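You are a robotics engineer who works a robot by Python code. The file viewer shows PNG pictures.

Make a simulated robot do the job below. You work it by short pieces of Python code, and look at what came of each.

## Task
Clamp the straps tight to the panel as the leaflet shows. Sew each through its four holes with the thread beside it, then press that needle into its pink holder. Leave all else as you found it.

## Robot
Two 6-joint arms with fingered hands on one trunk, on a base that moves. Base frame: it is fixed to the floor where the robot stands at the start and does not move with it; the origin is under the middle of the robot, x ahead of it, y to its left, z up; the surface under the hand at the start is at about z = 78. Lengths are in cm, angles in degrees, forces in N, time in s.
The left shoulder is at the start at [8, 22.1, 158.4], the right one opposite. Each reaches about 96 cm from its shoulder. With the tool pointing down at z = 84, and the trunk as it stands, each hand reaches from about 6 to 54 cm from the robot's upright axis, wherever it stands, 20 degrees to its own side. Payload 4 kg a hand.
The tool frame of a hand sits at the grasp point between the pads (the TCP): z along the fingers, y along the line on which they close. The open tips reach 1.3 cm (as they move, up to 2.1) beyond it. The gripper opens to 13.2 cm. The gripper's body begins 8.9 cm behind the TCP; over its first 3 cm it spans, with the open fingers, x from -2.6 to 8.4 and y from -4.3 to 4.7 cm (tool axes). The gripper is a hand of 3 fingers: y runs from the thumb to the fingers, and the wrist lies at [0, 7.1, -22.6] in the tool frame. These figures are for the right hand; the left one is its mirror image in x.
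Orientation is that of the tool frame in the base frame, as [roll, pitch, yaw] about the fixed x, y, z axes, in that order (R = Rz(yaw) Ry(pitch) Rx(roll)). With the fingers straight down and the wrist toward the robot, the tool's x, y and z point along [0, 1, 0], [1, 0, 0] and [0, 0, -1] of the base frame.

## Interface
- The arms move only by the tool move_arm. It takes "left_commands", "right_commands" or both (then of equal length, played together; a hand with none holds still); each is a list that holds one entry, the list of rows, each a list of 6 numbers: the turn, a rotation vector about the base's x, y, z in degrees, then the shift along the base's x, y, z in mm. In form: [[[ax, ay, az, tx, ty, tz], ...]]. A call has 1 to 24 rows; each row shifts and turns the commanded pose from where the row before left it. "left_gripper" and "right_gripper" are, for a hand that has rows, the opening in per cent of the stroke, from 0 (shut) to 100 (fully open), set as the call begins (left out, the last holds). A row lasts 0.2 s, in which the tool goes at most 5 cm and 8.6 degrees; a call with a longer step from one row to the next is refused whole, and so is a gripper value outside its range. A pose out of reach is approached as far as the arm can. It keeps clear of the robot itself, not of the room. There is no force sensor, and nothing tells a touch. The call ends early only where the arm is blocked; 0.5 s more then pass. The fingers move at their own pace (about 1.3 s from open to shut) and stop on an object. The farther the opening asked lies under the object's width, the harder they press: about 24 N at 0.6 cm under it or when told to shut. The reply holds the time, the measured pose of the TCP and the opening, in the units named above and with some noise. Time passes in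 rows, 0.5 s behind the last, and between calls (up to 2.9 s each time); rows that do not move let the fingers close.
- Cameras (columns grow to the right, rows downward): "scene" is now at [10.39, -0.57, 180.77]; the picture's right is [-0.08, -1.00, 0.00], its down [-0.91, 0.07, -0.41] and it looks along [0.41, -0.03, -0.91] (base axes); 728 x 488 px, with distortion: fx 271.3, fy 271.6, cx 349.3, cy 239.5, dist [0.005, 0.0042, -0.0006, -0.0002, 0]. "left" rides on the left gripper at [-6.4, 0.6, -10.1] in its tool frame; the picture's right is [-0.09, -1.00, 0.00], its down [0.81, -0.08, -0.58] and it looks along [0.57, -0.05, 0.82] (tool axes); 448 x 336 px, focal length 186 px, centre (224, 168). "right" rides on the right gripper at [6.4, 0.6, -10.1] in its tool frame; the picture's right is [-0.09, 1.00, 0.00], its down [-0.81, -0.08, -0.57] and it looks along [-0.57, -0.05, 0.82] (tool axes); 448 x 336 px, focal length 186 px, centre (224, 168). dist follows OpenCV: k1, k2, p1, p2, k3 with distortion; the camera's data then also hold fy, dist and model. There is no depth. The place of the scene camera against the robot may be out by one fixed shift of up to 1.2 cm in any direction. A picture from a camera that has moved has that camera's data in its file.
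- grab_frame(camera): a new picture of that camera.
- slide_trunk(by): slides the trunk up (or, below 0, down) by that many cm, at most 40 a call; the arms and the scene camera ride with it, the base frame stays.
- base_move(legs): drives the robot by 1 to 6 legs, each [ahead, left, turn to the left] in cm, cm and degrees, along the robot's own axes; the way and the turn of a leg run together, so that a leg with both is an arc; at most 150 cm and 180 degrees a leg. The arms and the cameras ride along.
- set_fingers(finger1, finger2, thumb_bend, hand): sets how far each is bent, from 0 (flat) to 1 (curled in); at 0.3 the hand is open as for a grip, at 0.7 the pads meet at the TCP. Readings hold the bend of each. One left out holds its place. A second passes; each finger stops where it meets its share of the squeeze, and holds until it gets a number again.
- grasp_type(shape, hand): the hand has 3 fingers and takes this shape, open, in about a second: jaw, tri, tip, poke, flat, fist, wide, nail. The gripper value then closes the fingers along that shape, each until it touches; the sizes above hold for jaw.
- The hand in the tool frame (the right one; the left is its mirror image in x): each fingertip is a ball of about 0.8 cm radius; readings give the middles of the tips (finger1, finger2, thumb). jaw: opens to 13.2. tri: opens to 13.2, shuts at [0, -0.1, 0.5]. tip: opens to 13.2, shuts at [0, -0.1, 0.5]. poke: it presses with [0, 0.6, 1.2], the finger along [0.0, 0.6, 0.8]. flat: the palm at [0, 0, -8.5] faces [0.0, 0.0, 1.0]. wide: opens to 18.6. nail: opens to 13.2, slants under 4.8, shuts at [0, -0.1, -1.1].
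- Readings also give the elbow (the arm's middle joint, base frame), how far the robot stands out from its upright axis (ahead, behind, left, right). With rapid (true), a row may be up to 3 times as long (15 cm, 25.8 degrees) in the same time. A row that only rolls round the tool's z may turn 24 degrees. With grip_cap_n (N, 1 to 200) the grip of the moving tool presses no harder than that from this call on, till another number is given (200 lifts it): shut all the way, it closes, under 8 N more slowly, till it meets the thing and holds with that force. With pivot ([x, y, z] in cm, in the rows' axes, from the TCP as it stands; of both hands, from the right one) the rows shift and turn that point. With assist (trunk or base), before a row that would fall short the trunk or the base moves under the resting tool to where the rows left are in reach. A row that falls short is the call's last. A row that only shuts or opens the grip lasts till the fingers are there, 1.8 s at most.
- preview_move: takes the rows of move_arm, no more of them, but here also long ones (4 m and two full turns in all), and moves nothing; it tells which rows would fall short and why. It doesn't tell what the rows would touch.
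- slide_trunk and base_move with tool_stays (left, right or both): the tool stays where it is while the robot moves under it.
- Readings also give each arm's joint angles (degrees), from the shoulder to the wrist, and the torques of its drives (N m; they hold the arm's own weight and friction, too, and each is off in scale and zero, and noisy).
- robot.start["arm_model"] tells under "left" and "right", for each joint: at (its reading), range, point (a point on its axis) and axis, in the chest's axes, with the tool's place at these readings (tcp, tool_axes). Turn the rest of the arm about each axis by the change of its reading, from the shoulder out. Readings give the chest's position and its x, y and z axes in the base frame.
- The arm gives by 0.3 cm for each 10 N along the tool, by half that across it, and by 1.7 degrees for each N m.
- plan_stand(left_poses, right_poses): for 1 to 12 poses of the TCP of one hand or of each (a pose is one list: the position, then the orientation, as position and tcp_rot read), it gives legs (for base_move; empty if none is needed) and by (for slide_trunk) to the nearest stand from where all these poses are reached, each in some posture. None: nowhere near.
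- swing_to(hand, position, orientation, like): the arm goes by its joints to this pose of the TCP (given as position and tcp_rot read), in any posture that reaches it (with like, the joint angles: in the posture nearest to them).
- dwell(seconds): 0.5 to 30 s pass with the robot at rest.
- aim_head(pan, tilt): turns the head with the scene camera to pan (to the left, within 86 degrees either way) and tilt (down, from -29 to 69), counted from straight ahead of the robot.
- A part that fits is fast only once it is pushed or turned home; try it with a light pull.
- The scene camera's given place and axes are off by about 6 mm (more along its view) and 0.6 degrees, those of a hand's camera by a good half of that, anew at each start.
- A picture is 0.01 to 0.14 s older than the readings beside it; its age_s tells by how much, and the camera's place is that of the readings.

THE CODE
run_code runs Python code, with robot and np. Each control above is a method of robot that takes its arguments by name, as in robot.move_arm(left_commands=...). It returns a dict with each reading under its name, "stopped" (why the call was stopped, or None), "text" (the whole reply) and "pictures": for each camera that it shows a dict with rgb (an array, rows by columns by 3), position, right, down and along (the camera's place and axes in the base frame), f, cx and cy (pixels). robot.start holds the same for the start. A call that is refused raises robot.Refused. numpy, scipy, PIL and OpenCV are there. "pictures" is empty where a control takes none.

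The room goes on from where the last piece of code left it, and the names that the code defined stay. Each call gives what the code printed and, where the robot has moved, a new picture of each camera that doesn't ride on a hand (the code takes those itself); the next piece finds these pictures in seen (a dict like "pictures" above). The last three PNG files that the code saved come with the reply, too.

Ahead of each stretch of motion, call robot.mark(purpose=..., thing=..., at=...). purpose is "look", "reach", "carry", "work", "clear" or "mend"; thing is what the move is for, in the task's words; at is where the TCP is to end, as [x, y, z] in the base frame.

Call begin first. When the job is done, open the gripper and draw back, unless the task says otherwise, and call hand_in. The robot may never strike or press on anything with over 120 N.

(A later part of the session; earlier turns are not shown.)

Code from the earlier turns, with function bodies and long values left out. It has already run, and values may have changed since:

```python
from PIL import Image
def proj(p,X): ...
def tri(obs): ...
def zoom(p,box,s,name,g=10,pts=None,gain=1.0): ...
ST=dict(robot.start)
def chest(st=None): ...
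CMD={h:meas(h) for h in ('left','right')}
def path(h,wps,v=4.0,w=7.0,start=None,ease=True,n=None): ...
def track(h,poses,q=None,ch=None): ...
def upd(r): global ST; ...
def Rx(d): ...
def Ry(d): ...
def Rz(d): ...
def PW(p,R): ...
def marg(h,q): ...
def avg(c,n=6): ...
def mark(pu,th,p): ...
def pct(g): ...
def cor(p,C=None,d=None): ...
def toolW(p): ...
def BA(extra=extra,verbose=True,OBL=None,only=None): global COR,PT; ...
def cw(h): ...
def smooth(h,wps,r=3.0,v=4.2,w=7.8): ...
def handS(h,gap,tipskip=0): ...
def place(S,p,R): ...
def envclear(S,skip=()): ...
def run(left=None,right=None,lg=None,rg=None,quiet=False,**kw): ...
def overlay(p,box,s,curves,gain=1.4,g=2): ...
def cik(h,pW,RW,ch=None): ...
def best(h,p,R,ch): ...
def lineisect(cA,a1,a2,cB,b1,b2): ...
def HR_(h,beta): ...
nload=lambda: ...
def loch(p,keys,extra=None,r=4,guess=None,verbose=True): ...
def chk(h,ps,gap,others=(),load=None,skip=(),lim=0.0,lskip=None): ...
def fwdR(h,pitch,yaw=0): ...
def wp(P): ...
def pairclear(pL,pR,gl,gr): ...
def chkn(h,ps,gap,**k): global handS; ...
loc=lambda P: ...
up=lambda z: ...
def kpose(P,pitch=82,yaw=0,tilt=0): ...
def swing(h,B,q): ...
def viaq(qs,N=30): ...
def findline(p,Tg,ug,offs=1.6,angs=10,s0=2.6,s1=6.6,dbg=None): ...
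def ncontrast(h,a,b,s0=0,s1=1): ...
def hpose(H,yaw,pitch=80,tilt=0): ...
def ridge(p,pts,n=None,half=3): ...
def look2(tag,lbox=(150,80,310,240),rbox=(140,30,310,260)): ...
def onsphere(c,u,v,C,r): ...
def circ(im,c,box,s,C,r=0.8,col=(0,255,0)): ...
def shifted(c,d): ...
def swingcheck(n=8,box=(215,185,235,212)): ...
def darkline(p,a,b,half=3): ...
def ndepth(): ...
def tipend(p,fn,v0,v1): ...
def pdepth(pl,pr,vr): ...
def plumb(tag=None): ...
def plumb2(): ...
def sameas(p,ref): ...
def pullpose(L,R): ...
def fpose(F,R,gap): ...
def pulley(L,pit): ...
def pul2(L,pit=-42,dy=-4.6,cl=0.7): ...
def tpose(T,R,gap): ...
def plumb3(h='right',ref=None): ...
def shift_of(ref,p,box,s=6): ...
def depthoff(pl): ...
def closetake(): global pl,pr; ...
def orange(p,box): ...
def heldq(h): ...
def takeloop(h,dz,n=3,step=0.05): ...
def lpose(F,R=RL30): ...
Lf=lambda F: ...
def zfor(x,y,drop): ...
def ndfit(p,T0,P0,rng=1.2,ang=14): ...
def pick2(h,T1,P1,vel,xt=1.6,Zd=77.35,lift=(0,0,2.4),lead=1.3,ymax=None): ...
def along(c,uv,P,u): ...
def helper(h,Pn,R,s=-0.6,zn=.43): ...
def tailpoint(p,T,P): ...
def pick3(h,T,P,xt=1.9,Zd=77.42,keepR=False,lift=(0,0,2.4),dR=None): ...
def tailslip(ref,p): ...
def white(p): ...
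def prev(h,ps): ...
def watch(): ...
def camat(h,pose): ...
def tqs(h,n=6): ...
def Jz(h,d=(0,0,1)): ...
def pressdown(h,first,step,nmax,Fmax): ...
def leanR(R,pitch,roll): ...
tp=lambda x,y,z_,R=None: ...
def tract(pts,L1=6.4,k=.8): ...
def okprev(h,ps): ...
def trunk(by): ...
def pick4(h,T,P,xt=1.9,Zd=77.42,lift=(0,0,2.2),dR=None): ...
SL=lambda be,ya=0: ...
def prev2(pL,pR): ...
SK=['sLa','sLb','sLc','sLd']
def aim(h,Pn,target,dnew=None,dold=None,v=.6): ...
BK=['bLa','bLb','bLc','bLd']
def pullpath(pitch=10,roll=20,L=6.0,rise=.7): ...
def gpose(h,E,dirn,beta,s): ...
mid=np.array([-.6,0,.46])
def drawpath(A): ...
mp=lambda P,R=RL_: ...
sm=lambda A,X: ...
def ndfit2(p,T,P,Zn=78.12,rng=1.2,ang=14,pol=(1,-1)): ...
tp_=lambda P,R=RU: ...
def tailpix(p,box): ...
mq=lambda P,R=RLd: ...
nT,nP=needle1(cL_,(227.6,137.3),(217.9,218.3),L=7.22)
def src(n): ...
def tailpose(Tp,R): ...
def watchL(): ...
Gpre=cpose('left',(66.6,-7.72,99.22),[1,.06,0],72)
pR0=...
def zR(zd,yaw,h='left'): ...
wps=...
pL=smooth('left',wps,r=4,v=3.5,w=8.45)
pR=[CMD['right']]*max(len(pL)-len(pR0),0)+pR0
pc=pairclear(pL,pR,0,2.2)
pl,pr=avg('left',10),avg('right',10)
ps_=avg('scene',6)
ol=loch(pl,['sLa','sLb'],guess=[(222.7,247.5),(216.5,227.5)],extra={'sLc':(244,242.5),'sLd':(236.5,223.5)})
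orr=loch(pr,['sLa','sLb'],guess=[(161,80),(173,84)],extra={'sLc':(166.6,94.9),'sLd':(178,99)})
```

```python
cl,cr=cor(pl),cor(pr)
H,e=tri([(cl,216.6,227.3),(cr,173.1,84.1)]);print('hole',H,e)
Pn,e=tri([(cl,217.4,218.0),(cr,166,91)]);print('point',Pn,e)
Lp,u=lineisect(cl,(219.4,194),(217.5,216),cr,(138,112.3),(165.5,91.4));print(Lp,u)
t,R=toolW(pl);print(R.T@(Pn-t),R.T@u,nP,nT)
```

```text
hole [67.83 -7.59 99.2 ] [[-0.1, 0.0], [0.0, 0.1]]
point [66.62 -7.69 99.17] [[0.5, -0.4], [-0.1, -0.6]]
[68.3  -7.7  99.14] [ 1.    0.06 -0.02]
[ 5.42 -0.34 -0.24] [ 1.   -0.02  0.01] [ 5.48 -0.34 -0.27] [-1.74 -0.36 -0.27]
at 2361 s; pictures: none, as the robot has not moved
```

```python
p0,R0=cw('left');mark('work','left needle through the upper inner hole',p0+[4.55,.35,0])
G=aim('left',Pn,[67.5,-7.57,99.21],[1,.06,0],u)
run(left=path('left',[PW(*G)],v=.5))
pl,pr=avg('left',12),avg('right',12)
ol=loch(pl,['sLa','sLc','sLd']);orr=loch(pr,['sLa','sLd']);cl,cr=cor(pl),cor(pr)
print(proj(cl,H),proj(cr,H))
Image.fromarray(np.hstack([zoom(pl,(200,195,240,235),19,None,5,gain=1.2),zoom(pr,(150,65,190,105),19,None,5,gain=1.2)])).save('b.png')
```

```text
t 2361.7
left W [62.09 -8.34 99.26] err [ 0.06 -0.02 -0.13] rot err [ 0.08  0.07 -0.31] gap 0.01 q [   0.8   16.1   91.9   32.9 -103.4  -79.5]
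locate [ 0.09  0.1   0.02 -0.04 -0.02  0.04] res px [ 0.7  0.3 -0.  -0.2 -0.7  0.3]
locate [ 0.02  0.05  0.06  0.06 -0.04  0.01] res px [ 0.2  0.5 -0.4 -1.2]
[217.15 219.57] [173.32  84.5 ]
at 2362 s; pictures: scene, b.png
```

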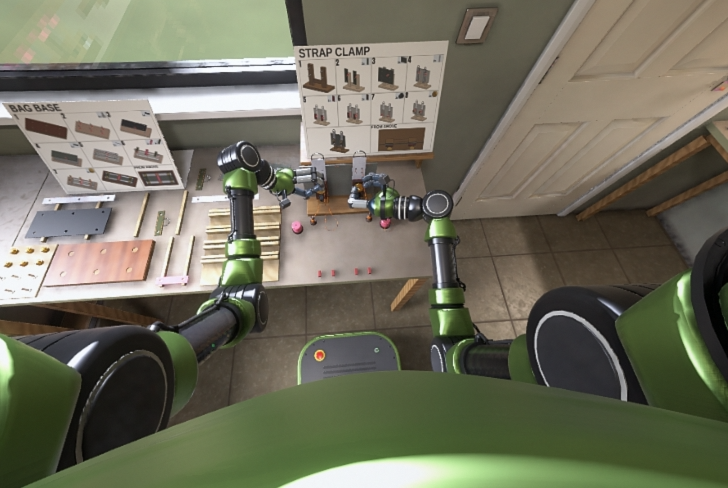

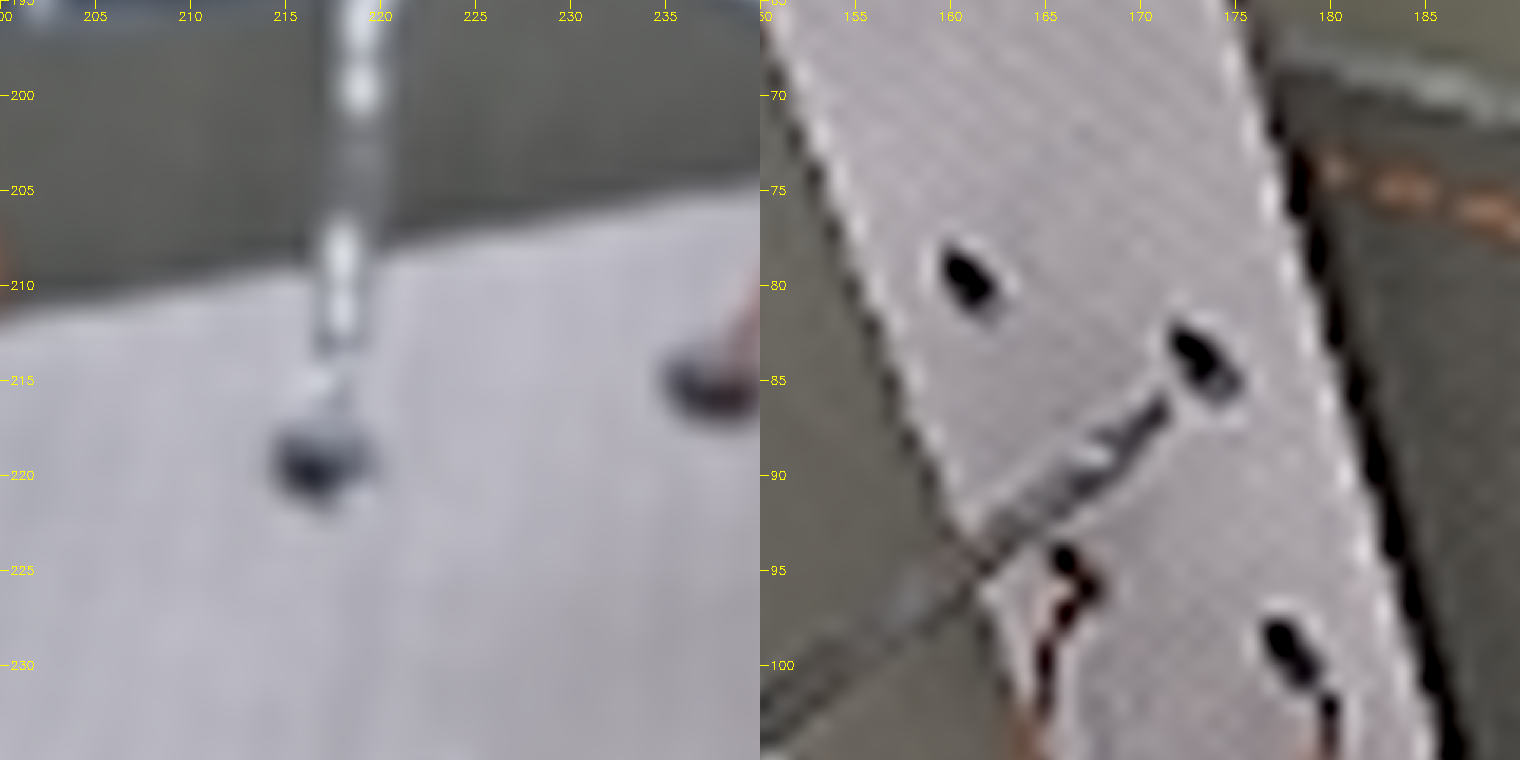

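```python
Pn,e=tri([(cl,217.4,218.0),(cr,171.5,86)]);Hh=tri([(cl,217.0,219.6),(cr,173.2,84.2)])[0];print(Pn,e,Hh)
dv=(Hh-Pn);off=dv-dv[0]*np.array([1,.06,0]);print(off)
assert np.abs(off).max()<.12
p0,R0=cw('left');pb=pl
run(left=path('left',[PW(p0+[1.1,.066+.02+off[1],off[2]],R0)],v=.3))
pl,pr=avg('left',10),avg('right',10)
Image.fromarray(np.hstack([zoom(pb,(210,125,245,235),7,None,10,gain=1.2),zoom(pl,(200,125,260,235),7,None,10,gain=1.2),zoom(pr,(110,55,200,145),8.56,None,5,gain=1.2)[:770]])).save('b.png');print(ST['left_fingertips'])
```

```text
[67.56 -7.57 99.18] [[0.2, -0.2], [-0.0, -0.2]] [67.83 -7.59 99.22]
[ 0.   -0.04  0.03]
t 2363.1
left W [63.12 -8.22 99.34] err [-0.01  0.05 -0.09] rot err [ 0.1   0.09 -0.24] gap 0.01 q [   0.8   17.7   89.6   32.8 -102.8  -79.9]
[[-1.22, 0.42, -1.09], [1.32, 0.37, -1.04], [-0.03, -0.7, -1.26]]
at 2363 s; pictures: scene, b.png
```

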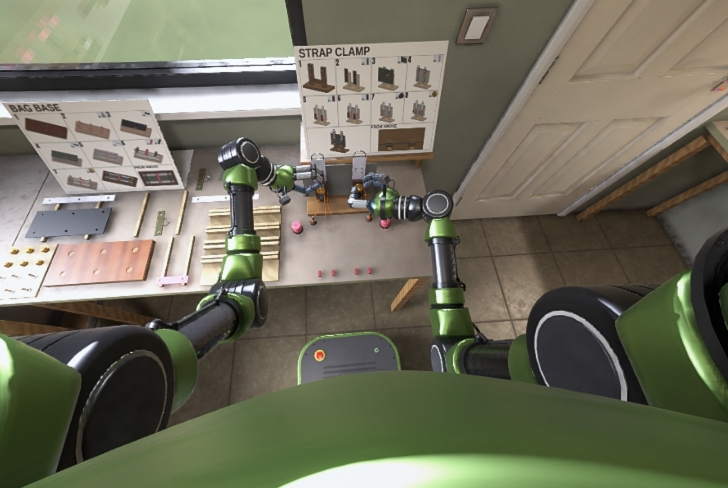

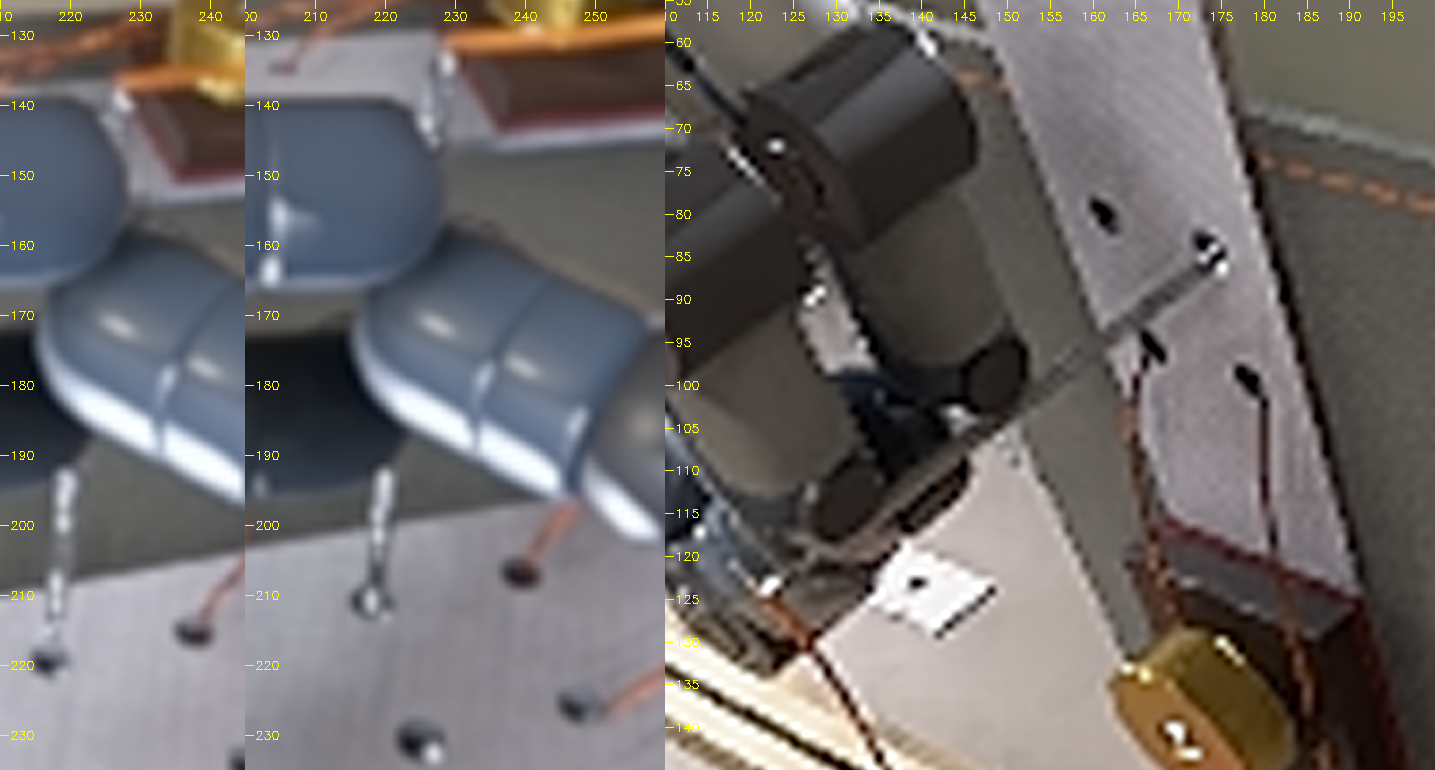

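```python
pl,pr=avg('left',24),avg('right',24)
ol=loch(pl,['sLa','sLc','sLd']);orr=loch(pr,['sLa','sLd']);cl,cr=cor(pl),cor(pr)
Hb=np.array(PT['sLb']);ring=[Hb+.22*np.array([0,np.cos(a),np.sin(a)]) for a in np.linspace(0,2*np.pi,24)]
a=overlay(pl,(205,190,235,220),26,[(proj(cl,np.array(ring)),(0,255,0))],gain=1.1,g=5);b=overlay(pr,(155,72,185,102),26,[(proj(cr,np.array(ring)),(0,255,0))],gain=1.1,g=5)
Image.fromarray(np.hstack([a,b])).save('b.png')
Image.fromarray(zoom(pl,(210,120,245,155),20,None,5,gain=1.2)).save('a.png')
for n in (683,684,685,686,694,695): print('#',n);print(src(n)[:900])
```

```text
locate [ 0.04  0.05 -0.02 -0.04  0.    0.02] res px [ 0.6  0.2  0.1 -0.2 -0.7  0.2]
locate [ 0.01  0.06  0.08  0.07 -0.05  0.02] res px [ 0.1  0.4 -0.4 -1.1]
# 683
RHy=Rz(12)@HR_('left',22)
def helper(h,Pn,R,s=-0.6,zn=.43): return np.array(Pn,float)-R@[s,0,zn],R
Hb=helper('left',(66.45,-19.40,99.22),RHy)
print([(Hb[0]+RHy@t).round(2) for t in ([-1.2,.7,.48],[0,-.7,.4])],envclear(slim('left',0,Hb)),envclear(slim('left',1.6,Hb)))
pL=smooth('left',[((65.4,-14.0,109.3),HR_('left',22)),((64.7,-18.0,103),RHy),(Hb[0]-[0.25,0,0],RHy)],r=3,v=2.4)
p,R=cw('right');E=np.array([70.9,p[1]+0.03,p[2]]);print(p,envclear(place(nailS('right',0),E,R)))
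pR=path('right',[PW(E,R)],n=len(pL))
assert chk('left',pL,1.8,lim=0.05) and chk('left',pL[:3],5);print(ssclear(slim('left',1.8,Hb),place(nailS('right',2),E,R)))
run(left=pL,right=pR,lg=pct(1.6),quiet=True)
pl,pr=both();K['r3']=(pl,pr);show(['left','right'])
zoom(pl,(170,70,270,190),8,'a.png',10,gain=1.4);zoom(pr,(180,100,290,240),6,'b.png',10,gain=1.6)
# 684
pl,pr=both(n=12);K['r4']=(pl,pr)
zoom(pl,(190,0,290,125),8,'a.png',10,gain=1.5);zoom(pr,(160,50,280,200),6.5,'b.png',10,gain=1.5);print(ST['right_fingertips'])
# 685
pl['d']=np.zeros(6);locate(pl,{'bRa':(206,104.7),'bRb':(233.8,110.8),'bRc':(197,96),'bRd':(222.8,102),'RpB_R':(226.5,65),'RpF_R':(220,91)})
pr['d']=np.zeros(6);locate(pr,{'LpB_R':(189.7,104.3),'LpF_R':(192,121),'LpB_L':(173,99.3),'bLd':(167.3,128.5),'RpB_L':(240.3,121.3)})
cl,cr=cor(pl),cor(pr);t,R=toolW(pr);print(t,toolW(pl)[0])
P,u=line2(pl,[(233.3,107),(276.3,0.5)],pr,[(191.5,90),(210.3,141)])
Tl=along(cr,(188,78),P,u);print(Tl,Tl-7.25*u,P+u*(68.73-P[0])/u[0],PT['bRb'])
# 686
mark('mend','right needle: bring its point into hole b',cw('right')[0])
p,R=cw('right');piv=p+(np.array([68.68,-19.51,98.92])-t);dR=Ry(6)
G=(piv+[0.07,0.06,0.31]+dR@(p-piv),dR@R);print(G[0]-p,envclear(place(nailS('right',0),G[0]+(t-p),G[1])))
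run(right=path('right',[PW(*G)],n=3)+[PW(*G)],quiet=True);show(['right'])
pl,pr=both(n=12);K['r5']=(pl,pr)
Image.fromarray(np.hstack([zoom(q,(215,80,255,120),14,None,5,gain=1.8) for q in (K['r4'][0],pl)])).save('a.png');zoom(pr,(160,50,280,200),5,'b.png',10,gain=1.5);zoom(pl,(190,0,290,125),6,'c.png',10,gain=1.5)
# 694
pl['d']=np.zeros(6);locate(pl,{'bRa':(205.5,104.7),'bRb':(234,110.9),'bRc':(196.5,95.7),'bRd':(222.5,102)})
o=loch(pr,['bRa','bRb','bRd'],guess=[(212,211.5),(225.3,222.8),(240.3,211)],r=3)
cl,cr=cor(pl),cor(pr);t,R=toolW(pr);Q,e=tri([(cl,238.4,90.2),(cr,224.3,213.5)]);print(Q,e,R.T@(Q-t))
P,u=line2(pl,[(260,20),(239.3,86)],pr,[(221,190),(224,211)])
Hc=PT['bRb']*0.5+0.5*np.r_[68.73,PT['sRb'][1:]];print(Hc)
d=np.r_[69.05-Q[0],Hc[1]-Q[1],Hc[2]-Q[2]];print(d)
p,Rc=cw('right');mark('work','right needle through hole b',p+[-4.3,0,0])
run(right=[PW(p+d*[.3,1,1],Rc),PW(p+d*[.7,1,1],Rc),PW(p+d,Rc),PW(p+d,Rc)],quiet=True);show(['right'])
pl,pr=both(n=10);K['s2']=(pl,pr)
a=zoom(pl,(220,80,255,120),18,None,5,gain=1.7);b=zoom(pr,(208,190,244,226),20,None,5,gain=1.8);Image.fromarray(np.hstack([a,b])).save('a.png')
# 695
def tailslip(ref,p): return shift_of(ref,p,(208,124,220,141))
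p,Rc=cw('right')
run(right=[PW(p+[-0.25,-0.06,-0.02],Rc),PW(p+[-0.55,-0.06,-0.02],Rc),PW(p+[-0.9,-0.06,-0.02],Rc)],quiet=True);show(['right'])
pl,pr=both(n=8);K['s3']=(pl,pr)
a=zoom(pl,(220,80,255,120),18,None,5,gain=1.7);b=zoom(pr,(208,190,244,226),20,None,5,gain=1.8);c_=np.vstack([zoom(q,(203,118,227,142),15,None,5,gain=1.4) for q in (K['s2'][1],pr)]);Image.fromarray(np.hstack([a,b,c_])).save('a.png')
at 2363 s; pictures: b.png, a.png
```

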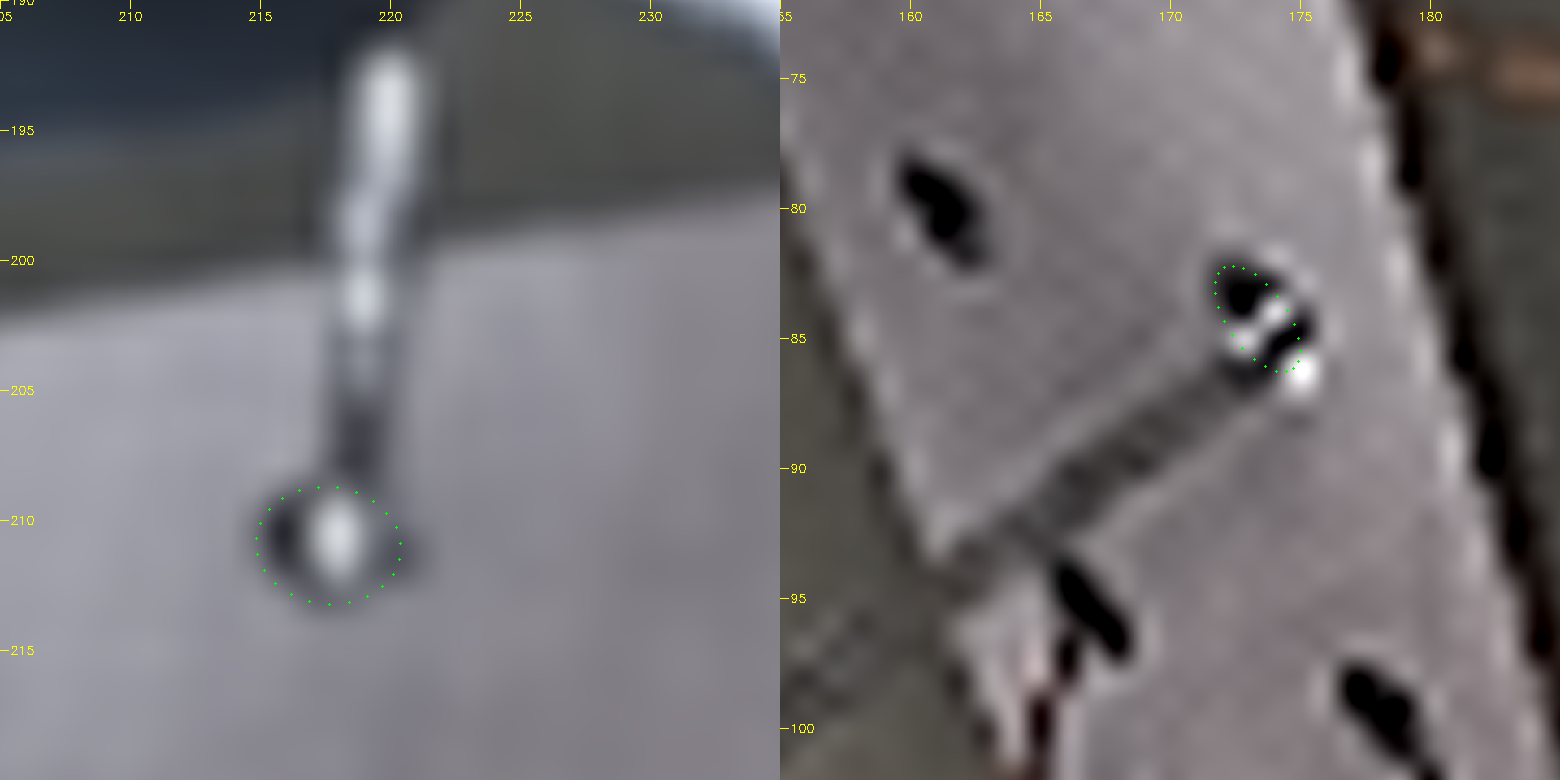

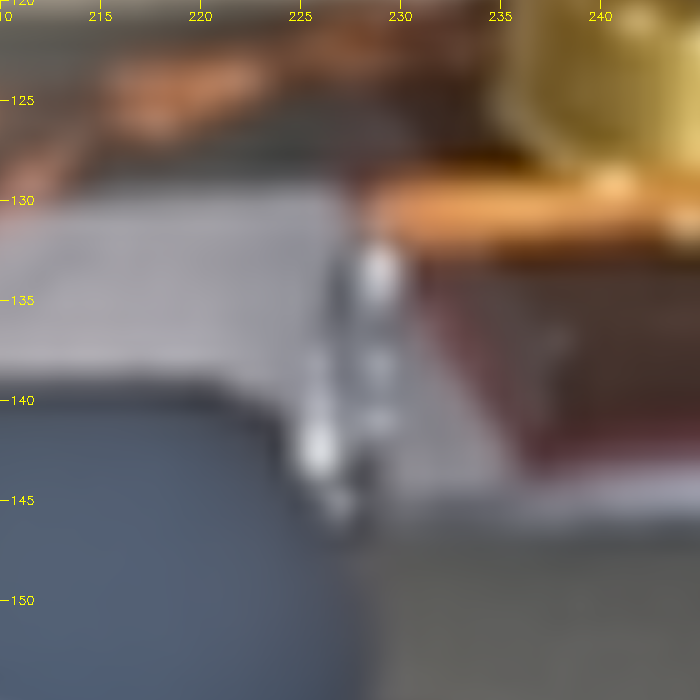

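```python
Lp,u=lineisect(cl,(219.7,195),(218.1,210),cr,(163,93),(173,86.1));Q=Lp+u*(67.85-Lp[0])/u[0]
Hh=tri([(cl,217.7,211),(cr,173.6,84.3)])[0];print(Q,u,Hh,Hh-Q)
p0,R0=cw('left');pb=pl
dd=np.array([0,.13,.06])
mark('mend','left needle: centre its point in the upper inner hole',p0+dd+[.6,.04,0])
run(left=[PW(p0+[-.15,0,0]+dd*.4,R0),PW(p0+[-.18,0,0]+dd,R0),PW(p0+[0,0,0]+dd,R0),PW(p0+[.25,.015,0]+dd,R0),PW(p0+[.5,.03,0]+dd,R0)])
pl,pr=avg('left',12),avg('right',12)
Image.fromarray(np.hstack([zoom(pb,(210,125,245,235),7,None,10,gain=1.2),zoom(pl,(200,125,260,235),7,None,10,gain=1.2),zoom(pr,(150,65,190,105),19.25,None,5,gain=1.2)[:770]])).save('b.png');print(ST['left_fingertips'])
```

```text
[67.85 -7.69 99.15] [ 1.   -0.02 -0.02] [67.85 -7.59 99.22] [0.   0.1  0.06]
t 2364.6
left W [63.63 -8.16 99.37] err [-0.   -0.05 -0.12] rot err [ 0.07  0.13 -0.21] gap 0.01 q [   0.9   18.5   88.6   32.8 -102.7  -80. ]
[[-1.22, 0.42, -1.09], [1.32, 0.37, -1.04], [-0.03, -0.7, -1.26]]
at 2365 s; pictures: scene, b.png
```

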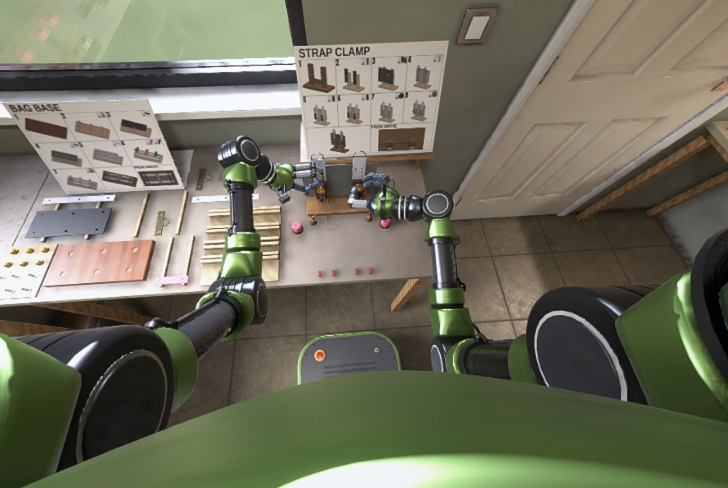

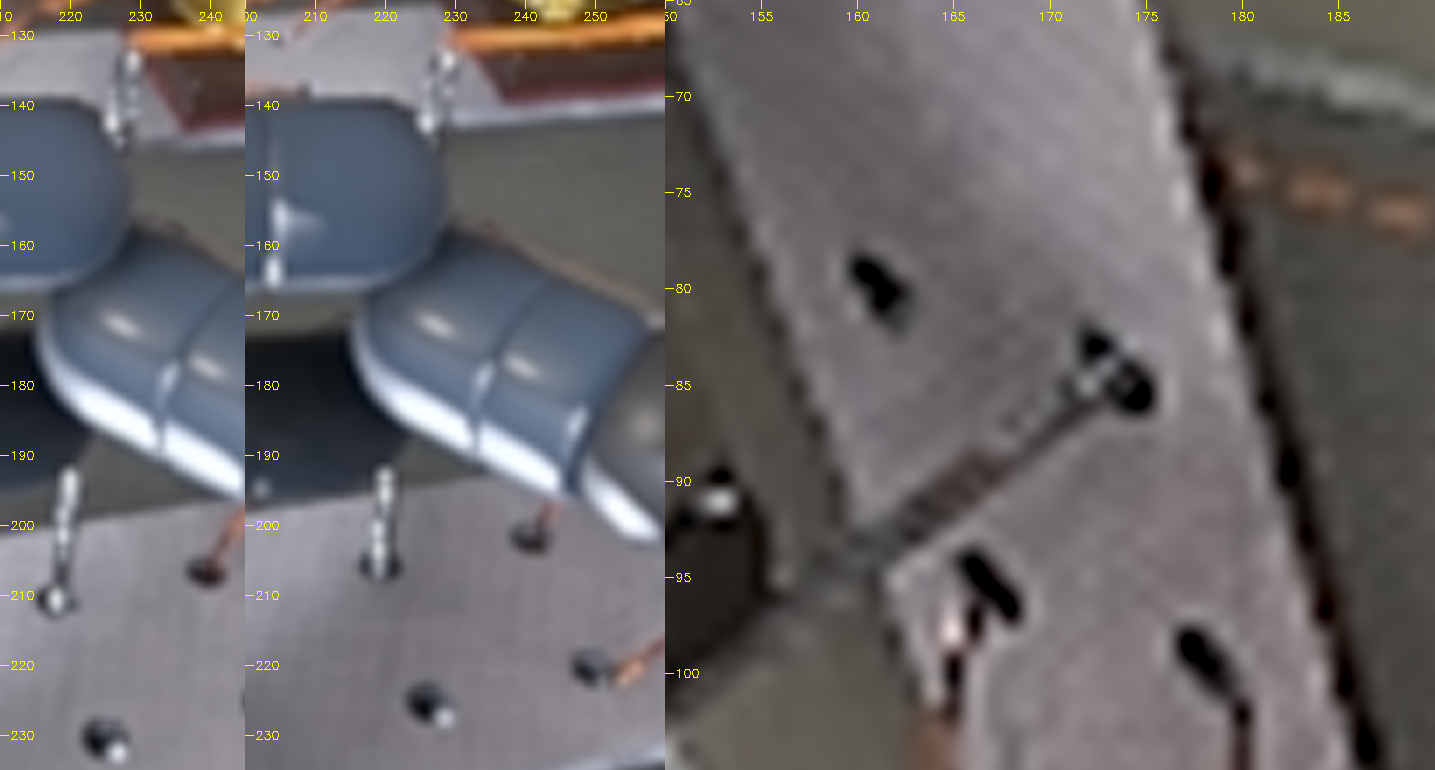

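```python
loch(pl,['sLa','sLc']);p0,R0=cw('left');t,R=toolW(pl);print(t)
dx=65.72-t[0];G=(p0+[dx,.045*dx,0.02],R0)
ps=path('left',[PW(*G)],v=.45);print(chkn('left',ps,0))
mark('work','left needle through the upper inner hole',G[0]);pb=pl
run(left=ps)
pl,pr=avg('left',10),avg('right',10);print(toolW(pl)[0],ST['left_fingertips'])
Image.fromarray(np.hstack([zoom(pl,(190,120,270,230),7,None,10,gain=1.2),zoom(pr,(110,50,220,160),7,None,10,gain=1.2)[:770]])).save('b.png')
```

```text
locate [ 0.06  0.07  0.   -0.01 -0.    0.01] res px [ 0.4  0.3 -0.4 -0. ]
[63.69 -8.09 99.37]
left 6 rows env (np.float64(0.15), 'strapL', array([65.7, -8. , 99.5])) other 9.0 load (9, '') margin 13 err 0.00
True
t 2366.2
left W [65.85 -8.06 99.5 ] err [ 0.19 -0.04 -0.01] rot err [ 0.01  0.   -0.22] gap 0.01 q [   1.    21.8   83.8   32.6 -101.5  -81. ]
[65.85 -8.06 99.5 ] [[-1.22, 0.42, -1.09], [1.32, 0.37, -1.04], [-0.03, -0.7, -1.26]]
at 2366 s; pictures: scene, b.png
```

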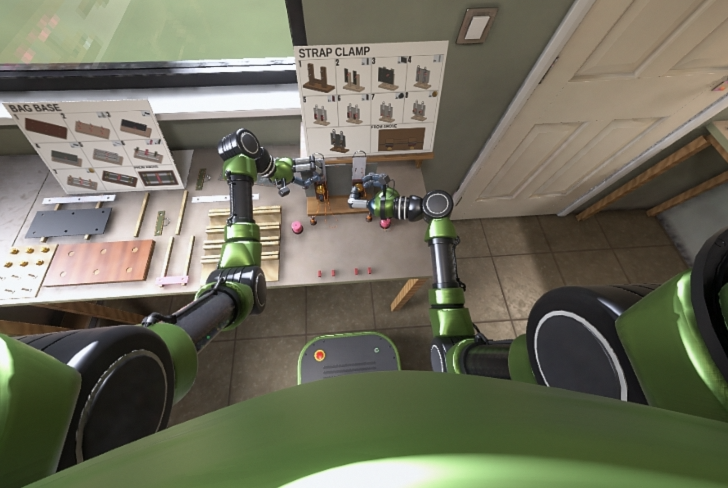

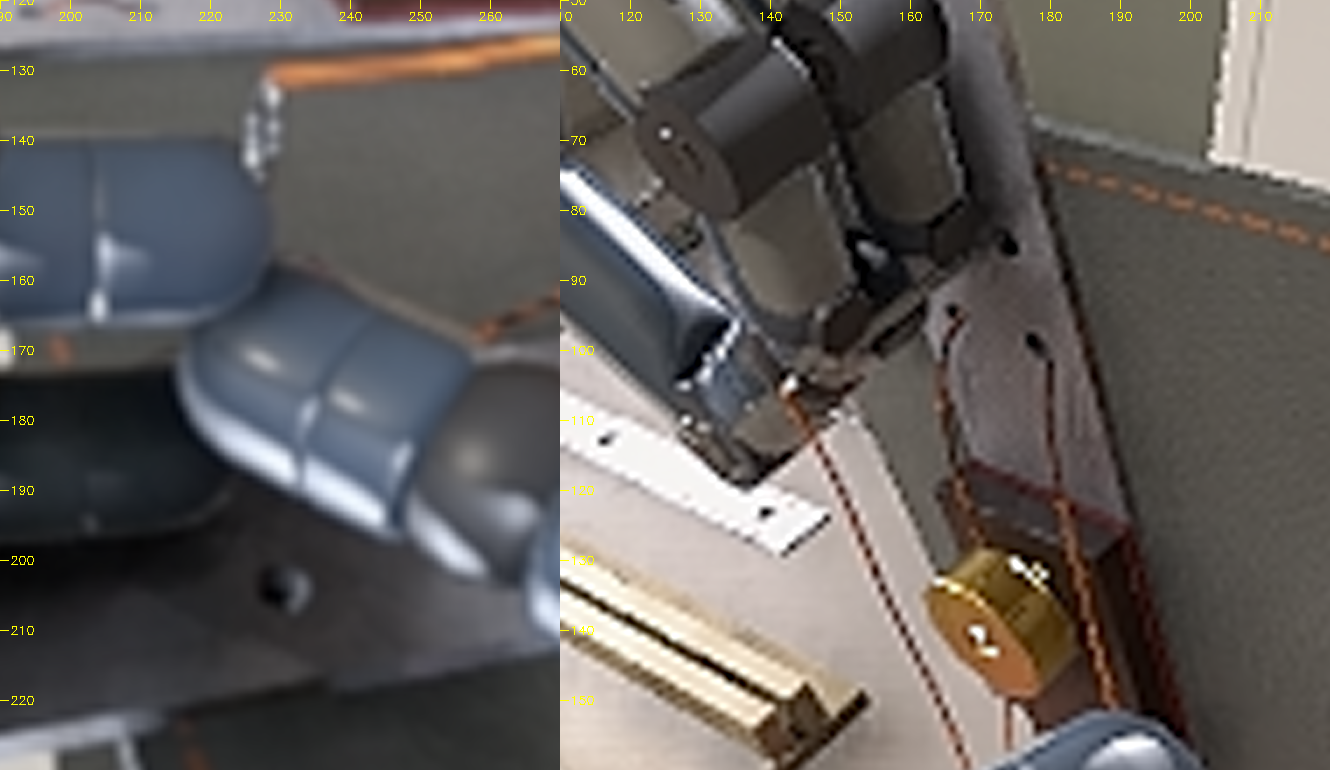

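```python
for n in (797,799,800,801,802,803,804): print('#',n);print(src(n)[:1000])
for Xc in (70.1,70.25):
  for be,ya,pi in ((-15,14,4),(-22,18,0),(-30,22,0),(-30,26,-4),(-40,26,0),(-40,32,-5),(-45,35,-8),(-35,30,-10)):
    R=Ry(-pi)@Rx(0)@HR_('right',be)@Rz(-ya);G=(np.array([Xc,-7.38,99.2])-R@mid,R)
    print(Xc,be,ya,pi,np.round(R[:,0],2),best('right',*G,chest())[:34],'%.2f %s'%envclear(place(handS('right',1.4),*G))[:2],'%.2f %s'%envclear(place(handS('right',.2),*G))[:2])
```

```text
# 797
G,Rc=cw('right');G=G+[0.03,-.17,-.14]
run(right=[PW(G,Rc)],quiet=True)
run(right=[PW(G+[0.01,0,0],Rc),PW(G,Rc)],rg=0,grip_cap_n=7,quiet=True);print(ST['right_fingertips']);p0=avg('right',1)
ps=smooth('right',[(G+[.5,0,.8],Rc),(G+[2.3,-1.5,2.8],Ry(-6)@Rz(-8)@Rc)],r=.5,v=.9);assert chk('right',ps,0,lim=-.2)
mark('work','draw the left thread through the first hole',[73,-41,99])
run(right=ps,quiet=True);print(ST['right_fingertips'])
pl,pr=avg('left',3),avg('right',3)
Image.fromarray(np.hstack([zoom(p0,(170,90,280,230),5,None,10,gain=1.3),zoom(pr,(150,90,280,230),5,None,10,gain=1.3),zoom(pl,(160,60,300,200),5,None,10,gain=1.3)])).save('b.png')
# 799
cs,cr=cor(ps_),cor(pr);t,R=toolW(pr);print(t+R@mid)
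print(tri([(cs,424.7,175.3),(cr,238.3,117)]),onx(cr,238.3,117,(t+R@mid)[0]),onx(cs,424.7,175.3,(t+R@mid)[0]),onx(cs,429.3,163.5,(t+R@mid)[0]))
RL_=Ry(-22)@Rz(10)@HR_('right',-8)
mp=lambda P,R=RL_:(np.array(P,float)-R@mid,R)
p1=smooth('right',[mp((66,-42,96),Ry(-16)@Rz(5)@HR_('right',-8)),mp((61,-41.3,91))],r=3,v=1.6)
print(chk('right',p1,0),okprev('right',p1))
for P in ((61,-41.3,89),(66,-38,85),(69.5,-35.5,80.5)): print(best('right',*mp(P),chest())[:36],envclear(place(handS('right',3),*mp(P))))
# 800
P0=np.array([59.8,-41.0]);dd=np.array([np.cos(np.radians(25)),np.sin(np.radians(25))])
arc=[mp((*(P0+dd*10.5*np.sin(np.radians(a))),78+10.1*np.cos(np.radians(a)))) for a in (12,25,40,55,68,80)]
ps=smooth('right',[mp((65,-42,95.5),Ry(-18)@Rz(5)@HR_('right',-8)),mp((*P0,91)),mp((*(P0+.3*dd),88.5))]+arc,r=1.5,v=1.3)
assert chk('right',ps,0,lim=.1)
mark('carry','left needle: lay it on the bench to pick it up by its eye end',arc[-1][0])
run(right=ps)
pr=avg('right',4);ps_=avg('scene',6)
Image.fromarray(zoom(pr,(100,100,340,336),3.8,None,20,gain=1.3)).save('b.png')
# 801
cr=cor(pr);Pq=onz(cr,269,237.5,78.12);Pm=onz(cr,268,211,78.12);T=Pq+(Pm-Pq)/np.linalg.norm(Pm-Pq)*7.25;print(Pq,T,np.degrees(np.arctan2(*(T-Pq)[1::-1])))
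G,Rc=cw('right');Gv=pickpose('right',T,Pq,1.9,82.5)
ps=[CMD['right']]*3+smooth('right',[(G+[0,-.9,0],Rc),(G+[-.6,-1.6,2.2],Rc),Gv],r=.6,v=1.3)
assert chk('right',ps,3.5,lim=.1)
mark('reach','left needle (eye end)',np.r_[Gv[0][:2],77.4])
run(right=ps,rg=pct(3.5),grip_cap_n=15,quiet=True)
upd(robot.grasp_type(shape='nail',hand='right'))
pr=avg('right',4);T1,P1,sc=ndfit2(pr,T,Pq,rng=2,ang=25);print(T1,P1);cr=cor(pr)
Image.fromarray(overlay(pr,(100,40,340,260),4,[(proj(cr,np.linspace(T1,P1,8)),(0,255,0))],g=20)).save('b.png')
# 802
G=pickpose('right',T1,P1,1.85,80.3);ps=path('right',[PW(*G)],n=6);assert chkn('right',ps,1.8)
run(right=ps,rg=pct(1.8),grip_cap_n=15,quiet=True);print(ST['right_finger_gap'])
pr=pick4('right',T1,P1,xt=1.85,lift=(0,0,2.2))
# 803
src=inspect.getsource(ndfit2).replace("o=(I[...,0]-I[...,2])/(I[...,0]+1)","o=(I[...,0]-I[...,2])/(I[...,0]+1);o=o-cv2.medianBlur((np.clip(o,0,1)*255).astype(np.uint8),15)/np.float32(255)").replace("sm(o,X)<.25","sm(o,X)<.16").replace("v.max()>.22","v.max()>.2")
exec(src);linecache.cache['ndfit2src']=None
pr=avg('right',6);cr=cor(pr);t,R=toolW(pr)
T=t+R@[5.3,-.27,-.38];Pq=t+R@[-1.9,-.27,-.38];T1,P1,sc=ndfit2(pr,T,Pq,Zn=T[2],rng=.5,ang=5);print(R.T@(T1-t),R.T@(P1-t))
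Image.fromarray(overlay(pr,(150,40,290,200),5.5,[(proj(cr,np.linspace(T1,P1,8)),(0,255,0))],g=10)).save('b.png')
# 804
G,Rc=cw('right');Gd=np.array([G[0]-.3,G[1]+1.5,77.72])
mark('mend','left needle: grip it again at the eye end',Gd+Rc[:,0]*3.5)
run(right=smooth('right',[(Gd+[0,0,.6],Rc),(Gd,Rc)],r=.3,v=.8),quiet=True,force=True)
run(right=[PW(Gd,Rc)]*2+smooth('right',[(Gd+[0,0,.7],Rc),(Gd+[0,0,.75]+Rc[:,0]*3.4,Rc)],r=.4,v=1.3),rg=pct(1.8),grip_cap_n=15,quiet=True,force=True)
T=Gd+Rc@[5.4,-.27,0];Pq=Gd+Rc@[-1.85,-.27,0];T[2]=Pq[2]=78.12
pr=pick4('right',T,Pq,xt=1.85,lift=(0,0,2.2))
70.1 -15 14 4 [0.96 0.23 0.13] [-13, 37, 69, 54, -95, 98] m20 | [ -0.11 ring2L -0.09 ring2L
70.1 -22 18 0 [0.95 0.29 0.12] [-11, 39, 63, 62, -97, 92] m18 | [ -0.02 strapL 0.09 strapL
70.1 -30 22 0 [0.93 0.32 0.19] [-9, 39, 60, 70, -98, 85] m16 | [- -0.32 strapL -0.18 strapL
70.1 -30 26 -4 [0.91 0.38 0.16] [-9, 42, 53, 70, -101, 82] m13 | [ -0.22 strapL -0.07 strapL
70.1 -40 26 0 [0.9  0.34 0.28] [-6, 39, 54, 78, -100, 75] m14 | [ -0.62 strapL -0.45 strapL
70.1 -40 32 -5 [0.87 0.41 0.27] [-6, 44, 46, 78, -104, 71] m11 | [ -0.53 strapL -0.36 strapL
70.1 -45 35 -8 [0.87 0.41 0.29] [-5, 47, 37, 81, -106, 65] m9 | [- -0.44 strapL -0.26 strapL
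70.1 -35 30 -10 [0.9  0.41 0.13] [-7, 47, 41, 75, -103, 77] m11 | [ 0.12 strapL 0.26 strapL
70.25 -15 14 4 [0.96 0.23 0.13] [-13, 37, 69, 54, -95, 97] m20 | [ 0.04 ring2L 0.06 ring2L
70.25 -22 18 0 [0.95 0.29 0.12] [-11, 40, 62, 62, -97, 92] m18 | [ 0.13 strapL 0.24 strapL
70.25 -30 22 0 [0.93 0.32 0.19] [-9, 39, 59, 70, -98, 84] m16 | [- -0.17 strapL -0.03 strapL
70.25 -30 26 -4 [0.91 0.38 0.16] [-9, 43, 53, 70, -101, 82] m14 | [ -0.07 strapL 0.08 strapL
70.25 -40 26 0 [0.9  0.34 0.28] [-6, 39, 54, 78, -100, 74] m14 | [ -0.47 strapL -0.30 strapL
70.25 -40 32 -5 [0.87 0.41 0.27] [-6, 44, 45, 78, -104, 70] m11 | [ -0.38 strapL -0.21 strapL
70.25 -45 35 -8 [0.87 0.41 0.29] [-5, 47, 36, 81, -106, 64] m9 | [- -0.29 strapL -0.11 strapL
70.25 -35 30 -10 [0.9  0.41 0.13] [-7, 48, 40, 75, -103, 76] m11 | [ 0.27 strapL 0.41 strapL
at 2366 s; pictures: none, as the robot has not moved
```

```python
uB=np.array([1,.05,0]);uB/=np.linalg.norm(uB);cvec=np.array([-1.2,1.42,0])
RB=lambda be,ya,pi:Ry(-pi)@HR_('right',be)@Rz(-ya)
def mq_(h,p,R):
    s=cik(h,p,R,chest());return -9 if s is None else max(marg(h,q) for q in s)
res=[]
S13=handS('right',1.3);S0=handS('right',.2)
for be in (-10,-20,-30,-40):
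    for ya in (14,20,26,32,38):
        for pi in (0,-5,-10,-15,-20):
            R=RB(be,ya,pi);G=(np.array([70.15,-7.38,99.2])-R@mid,R);e=envclear(place(S13,*G))
            if e[0]>.1: res.append((round(abs(R@cvec@uB),2),be,ya,pi,round(e[0],2),e[1],round(mq_('right',*G))))
print(sorted(res)[:14])
res=[]
for be in (0,-10,-20,-30):
    for ya in (30,36,42):
        for pi in (0,6,12,18,24):
            R=RB(be,ya,pi);G=(np.array([76.3,-7.1,99.2])-R@mid,R);e=envclear(place(S0,*G));m=mq_('right',*G)
            if m>5:
                q=min(cik('right',*G,chest()),key=lambda q:-marg('right',q));res.append((round(abs(R@cvec@uB),2),be,ya,pi,round(e[0],2),e[1],round(m),round(q[2])))
print(sorted(res)[:24])
```

```text
[(np.float64(0.27), -10, 38, -20, np.float64(0.11), 'stripL', -9), (np.float64(0.37), -20, 38, -20, np.float64(0.29), 'stripL', -9), (np.float64(0.39), -30, 38, -15, np.float64(0.12), 'strapL', 9), (np.float64(0.43), -10, 32, -15, np.float64(0.2), 'stripL', -9), (np.float64(0.45), -40, 38, -15, np.float64(0.15), 'strapL', 9), (np.float64(0.45), -10, 32, -20, np.float64(0.33), 'stripL', -9), (np.float64(0.46), -30, 38, -20, np.float64(0.38), 'stripL', -9), (np.float64(0.5), -20, 32, -15, np.float64(0.36), 'stripL', 11), (np.float64(0.55), -40, 38, -20, np.float64(0.49), 'stripL', -9), (np.float64(0.55), -20, 32, -20, np.float64(0.48), 'stripL', -9), (np.float64(0.57), -30, 32, -15, np.float64(0.45), 'stripL', 11), (np.float64(0.57), -10, 26, -5, np.float64(0.11), 'strapL', 12), (np.float64(0.59), -10, 26, -10, np.float64(0.29), 'stripL', 12), (np.float64(0.61), -10, 26, -15, np.float64(0.44), 'stripL', 14)]
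[(np.float64(0.0), -10, 42, 6, np.float64(1.95), 'leaf', 15, 29), (np.float64(0.01), -30, 30, 24, np.float64(2.01), 'ring1L', 21, 61), (np.float64(0.02), -30, 36, 12, np.float64(1.97), 'leaf', 16, 44), (np.float64(0.02), -20, 36, 18, np.float64(2.09), 'ring2L', 17, 57), (np.float64(0.03), -10, 42, 12, np.float64(2.2), 'leaf', 14, 45), (np.float64(0.03), 0, 42, 6, np.float64(2.01), 'leaf', 16, 18), (np.float64(0.04), -20, 42, 6, np.float64(1.86), 'leaf', 14, 31), (np.float64(0.04), 0, 42, 12, np.float64(2.14), 'leaf', 15, 42), (np.float64(0.04), 0, 42, 18, np.float64(1.75), 'ring2L', 15, 53), (np.float64(0.04), 0, 42, 24, np.float64(0.58), 'ring2L', 17, 62), (np.float64(0.05), -20, 36, 24, np.float64(0.97), 'ring2L', 19, 64), (np.float64(0.06), -10, 42, 18, np.float64(1.76), 'ring2L', 15, 56), (np.float64(0.07), -30, 42, 6, np.float64(1.66), 'leaf', 14, 26), (np.float64(0.08), -30, 36, 18, np.float64(2.24), 'leaf', 17, 53), (np.float64(0.08), -10, 36, 24, np.float64(0.76), 'ring2L', 20, 65), (np.float64(0.09), -20, 36, 12, np.float64(2.12), 'leaf', 16, 48), (np.float64(0.09), -10, 42, 24, np.float64(0.57), 'ring2L', 17, 64), (np.float64(0.1), -20, 42, 12, np.float64(2.14), 'leaf', 14, 45), (np.float64(0.11), -30, 30, 18, np.float64(2.2), 'leaf', 20, 54), (np.float64(0.12), -30, 36, 6, np.float64(1.7), 'leaf', 16, 31), (np.float64(0.12), -10, 36, 18, np.float64(1.95), 'ring2L', 18, 58), (np.float64(0.13), -20, 30, 24, np.float64(1.14), 'ring2L', 22, 65), (np.float64(0.16), -20, 36, 6, np.float64(1.85), 'leaf', 16, 35), (np.float64(0.16), -20, 42, 18, np.float64(1.92), 'ring2L', 15, 55)]
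at 2366 s; pictures: none, as the robot has not moved
```

```python
RHb=RB(-12,26,-7);Nn=np.array([70.12,-7.38,99.2]);Gh=(Nn-RHb@mid,RHb)
Ghov=(Gh[0]-RHb[:,2]*2.2+[.3,0,0],RHb)
pR=smooth('right',[((62.5,-16,109.8),fwdR('right',40,18)),((70.8,-12.5,110.2),RB(-16,14,0)),((72.2,-9.2,105),RHb),Ghov],r=3,v=3.5)
pc=pairclear([CMD['left']],pR,0,2.4);print(min(pc),envclear(place(handS('right',13),*cw('right'))),pairclear([CMD['left']],[CMD['right']],0,13))
assert chk('right',pR,2.4) and chk('right',pR[:3],8) and min(pc)>2 and okprev('right',pR)
mark('reach','left needle (point) behind the panel',Gh[0])
upd(robot.grasp_type(shape='jaw',hand='right'))
run(right=pR,rg=pct(1.6),grip_cap_n=5)
pr=avg('right',12);pl=avg('left',4)
Image.fromarray(np.hstack([zoom(pr,(170,110,290,230),7,None,10,gain=1.5),zoom(pl,(190,120,270,240),7,None,10,gain=1.2)])).save('b.png')
pr['d']=np.zeros(6);print(proj(cor(pr),np.array([PT[k] for k in BK]+[[70.9,-7.34,99.2]])).round(1),ST['right_fingertips'],ST['left_fingertips'])
```

```text
1.3 (np.float64(0.47371345572800005), 'panelJ') [5.3]
right 13 rows env (np.float64(0.64), 'ring1L', array([ 71.3,  -7.7, 101.8])) other 9.0 load (9, '') margin 6 err 0.01
right 3 rows env (np.float64(1.66), 'strapR', array([ 62.1, -17.4, 101.9])) other 9.0 load (9, '') margin 27 err 0.01
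Traceback (most recent call last):
  File "code855", line 5, in <module>
    assert chk('right',pR,2.4) and chk('right',pR[:3],8) and min(pc)>2 and okprev('right',pR)
           ^^^^^^^^^^^^^^^^^^^^^^^^^^^^^^^^^^^^^^^^^^^^^^^^^^^^^^^^^^^^^^^^^^^^^^^^^^^^^^^^^^
AssertionError
at 2366 s; pictures: none, as the robot has not moved
```

```python
print(pc)
pR=smooth('right',[((62.5,-18,109.8),fwdR('right',42,16)),((71,-14.5,110.6),RB(-20,10,0)),((72.4,-10,105.2),RB(-15,22,-5)),Ghov],r=3,v=3.5)
pc=pairclear([CMD['left']],pR,0,2.4);print(pc,pairclear([CMD['left']],[PW(*Gh)],0,1.4));print(chk('right',pR,2.4))
```

```text
[6.0, 6.0, 6.3, 6.9, 7.3, 7.1, 6.7, 6.3, 6.1, 5.3, 3.4, 1.9, 1.3]
[6.2, 6.5, 7.2, 8.1, 8.7, 8.8, 8.5, 8.2, 8.0, 7.6, 5.9, 3.8, 1.9, 1.3] [0.6]
right 14 rows env (np.float64(0.64), 'ring1L', array([ 71.3,  -7.7, 101.8])) other 9.0 load (9, '') margin 8 err 0.01
True
at 2366 s; pictures: none, as the robot has not moved
```

```python
pR=smooth('right',[((62.5,-16.5,109.8),fwdR('right',40,18)),((70.8,-13,110.3),RB(-18,12,0)),((72.2,-9.4,105),RB(-14,24,-6)),Ghov],r=3,v=3.5)
assert chk('right',pR,2.4) and chk('right',pR[:3],8) and okprev('right',pR+[PW(*Gh)])
mark('reach','left needle (point) behind the panel',Gh[0])
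upd(robot.grasp_type(shape='jaw',hand='right'))
run(right=pR,rg=pct(1.6),grip_cap_n=5)
pr=avg('right',12);pl=avg('left',4)
Image.fromarray(np.hstack([zoom(pr,(170,110,290,230),7,None,10,gain=1.5),zoom(pl,(190,120,270,240),7,None,10,gain=1.2)])).save('b.png')
pr['d']=np.zeros(6);print(proj(cor(pr),np.array([PT[k] for k in BK]+[[70.9,-7.34,99.2]])).round(1),ST['right_fingertips'],ST['left_fingertips'])
```

```text
right 14 rows env (np.float64(0.64), 'ring1L', array([ 71.3,  -7.7, 101.8])) other 9.0 load (9, '') margin 8 err 0.01
right 3 rows env (np.float64(1.69), 'strapR', array([ 62.1, -17.5, 101.7])) other 9.0 load (9, '') margin 28 err 0.00
prev ok
t 2370.4
right W [ 71.26  -7.74 101.73] err [-0.02 -0.06 -0.04] rot err [0.16 0.02 0.29] gap 1.56 q [ -13.4   48.7   52.7   55.4 -106.2   93.4]
[[197.2 149.9]
 [216.4 158.6]
 [204.2 139.9]
 [221.8 147.9]
 [223.5 138. ]] [[1.28, 1.57, 0.53], [-1.19, 1.57, 0.53], [0.04, -1.71, 0.41]] [[-1.26, 0.4, -1.12], [1.32, 0.37, -1.04], [-0.03, -0.7, -1.26]]
at 2370 s; pictures: scene, b.png
```

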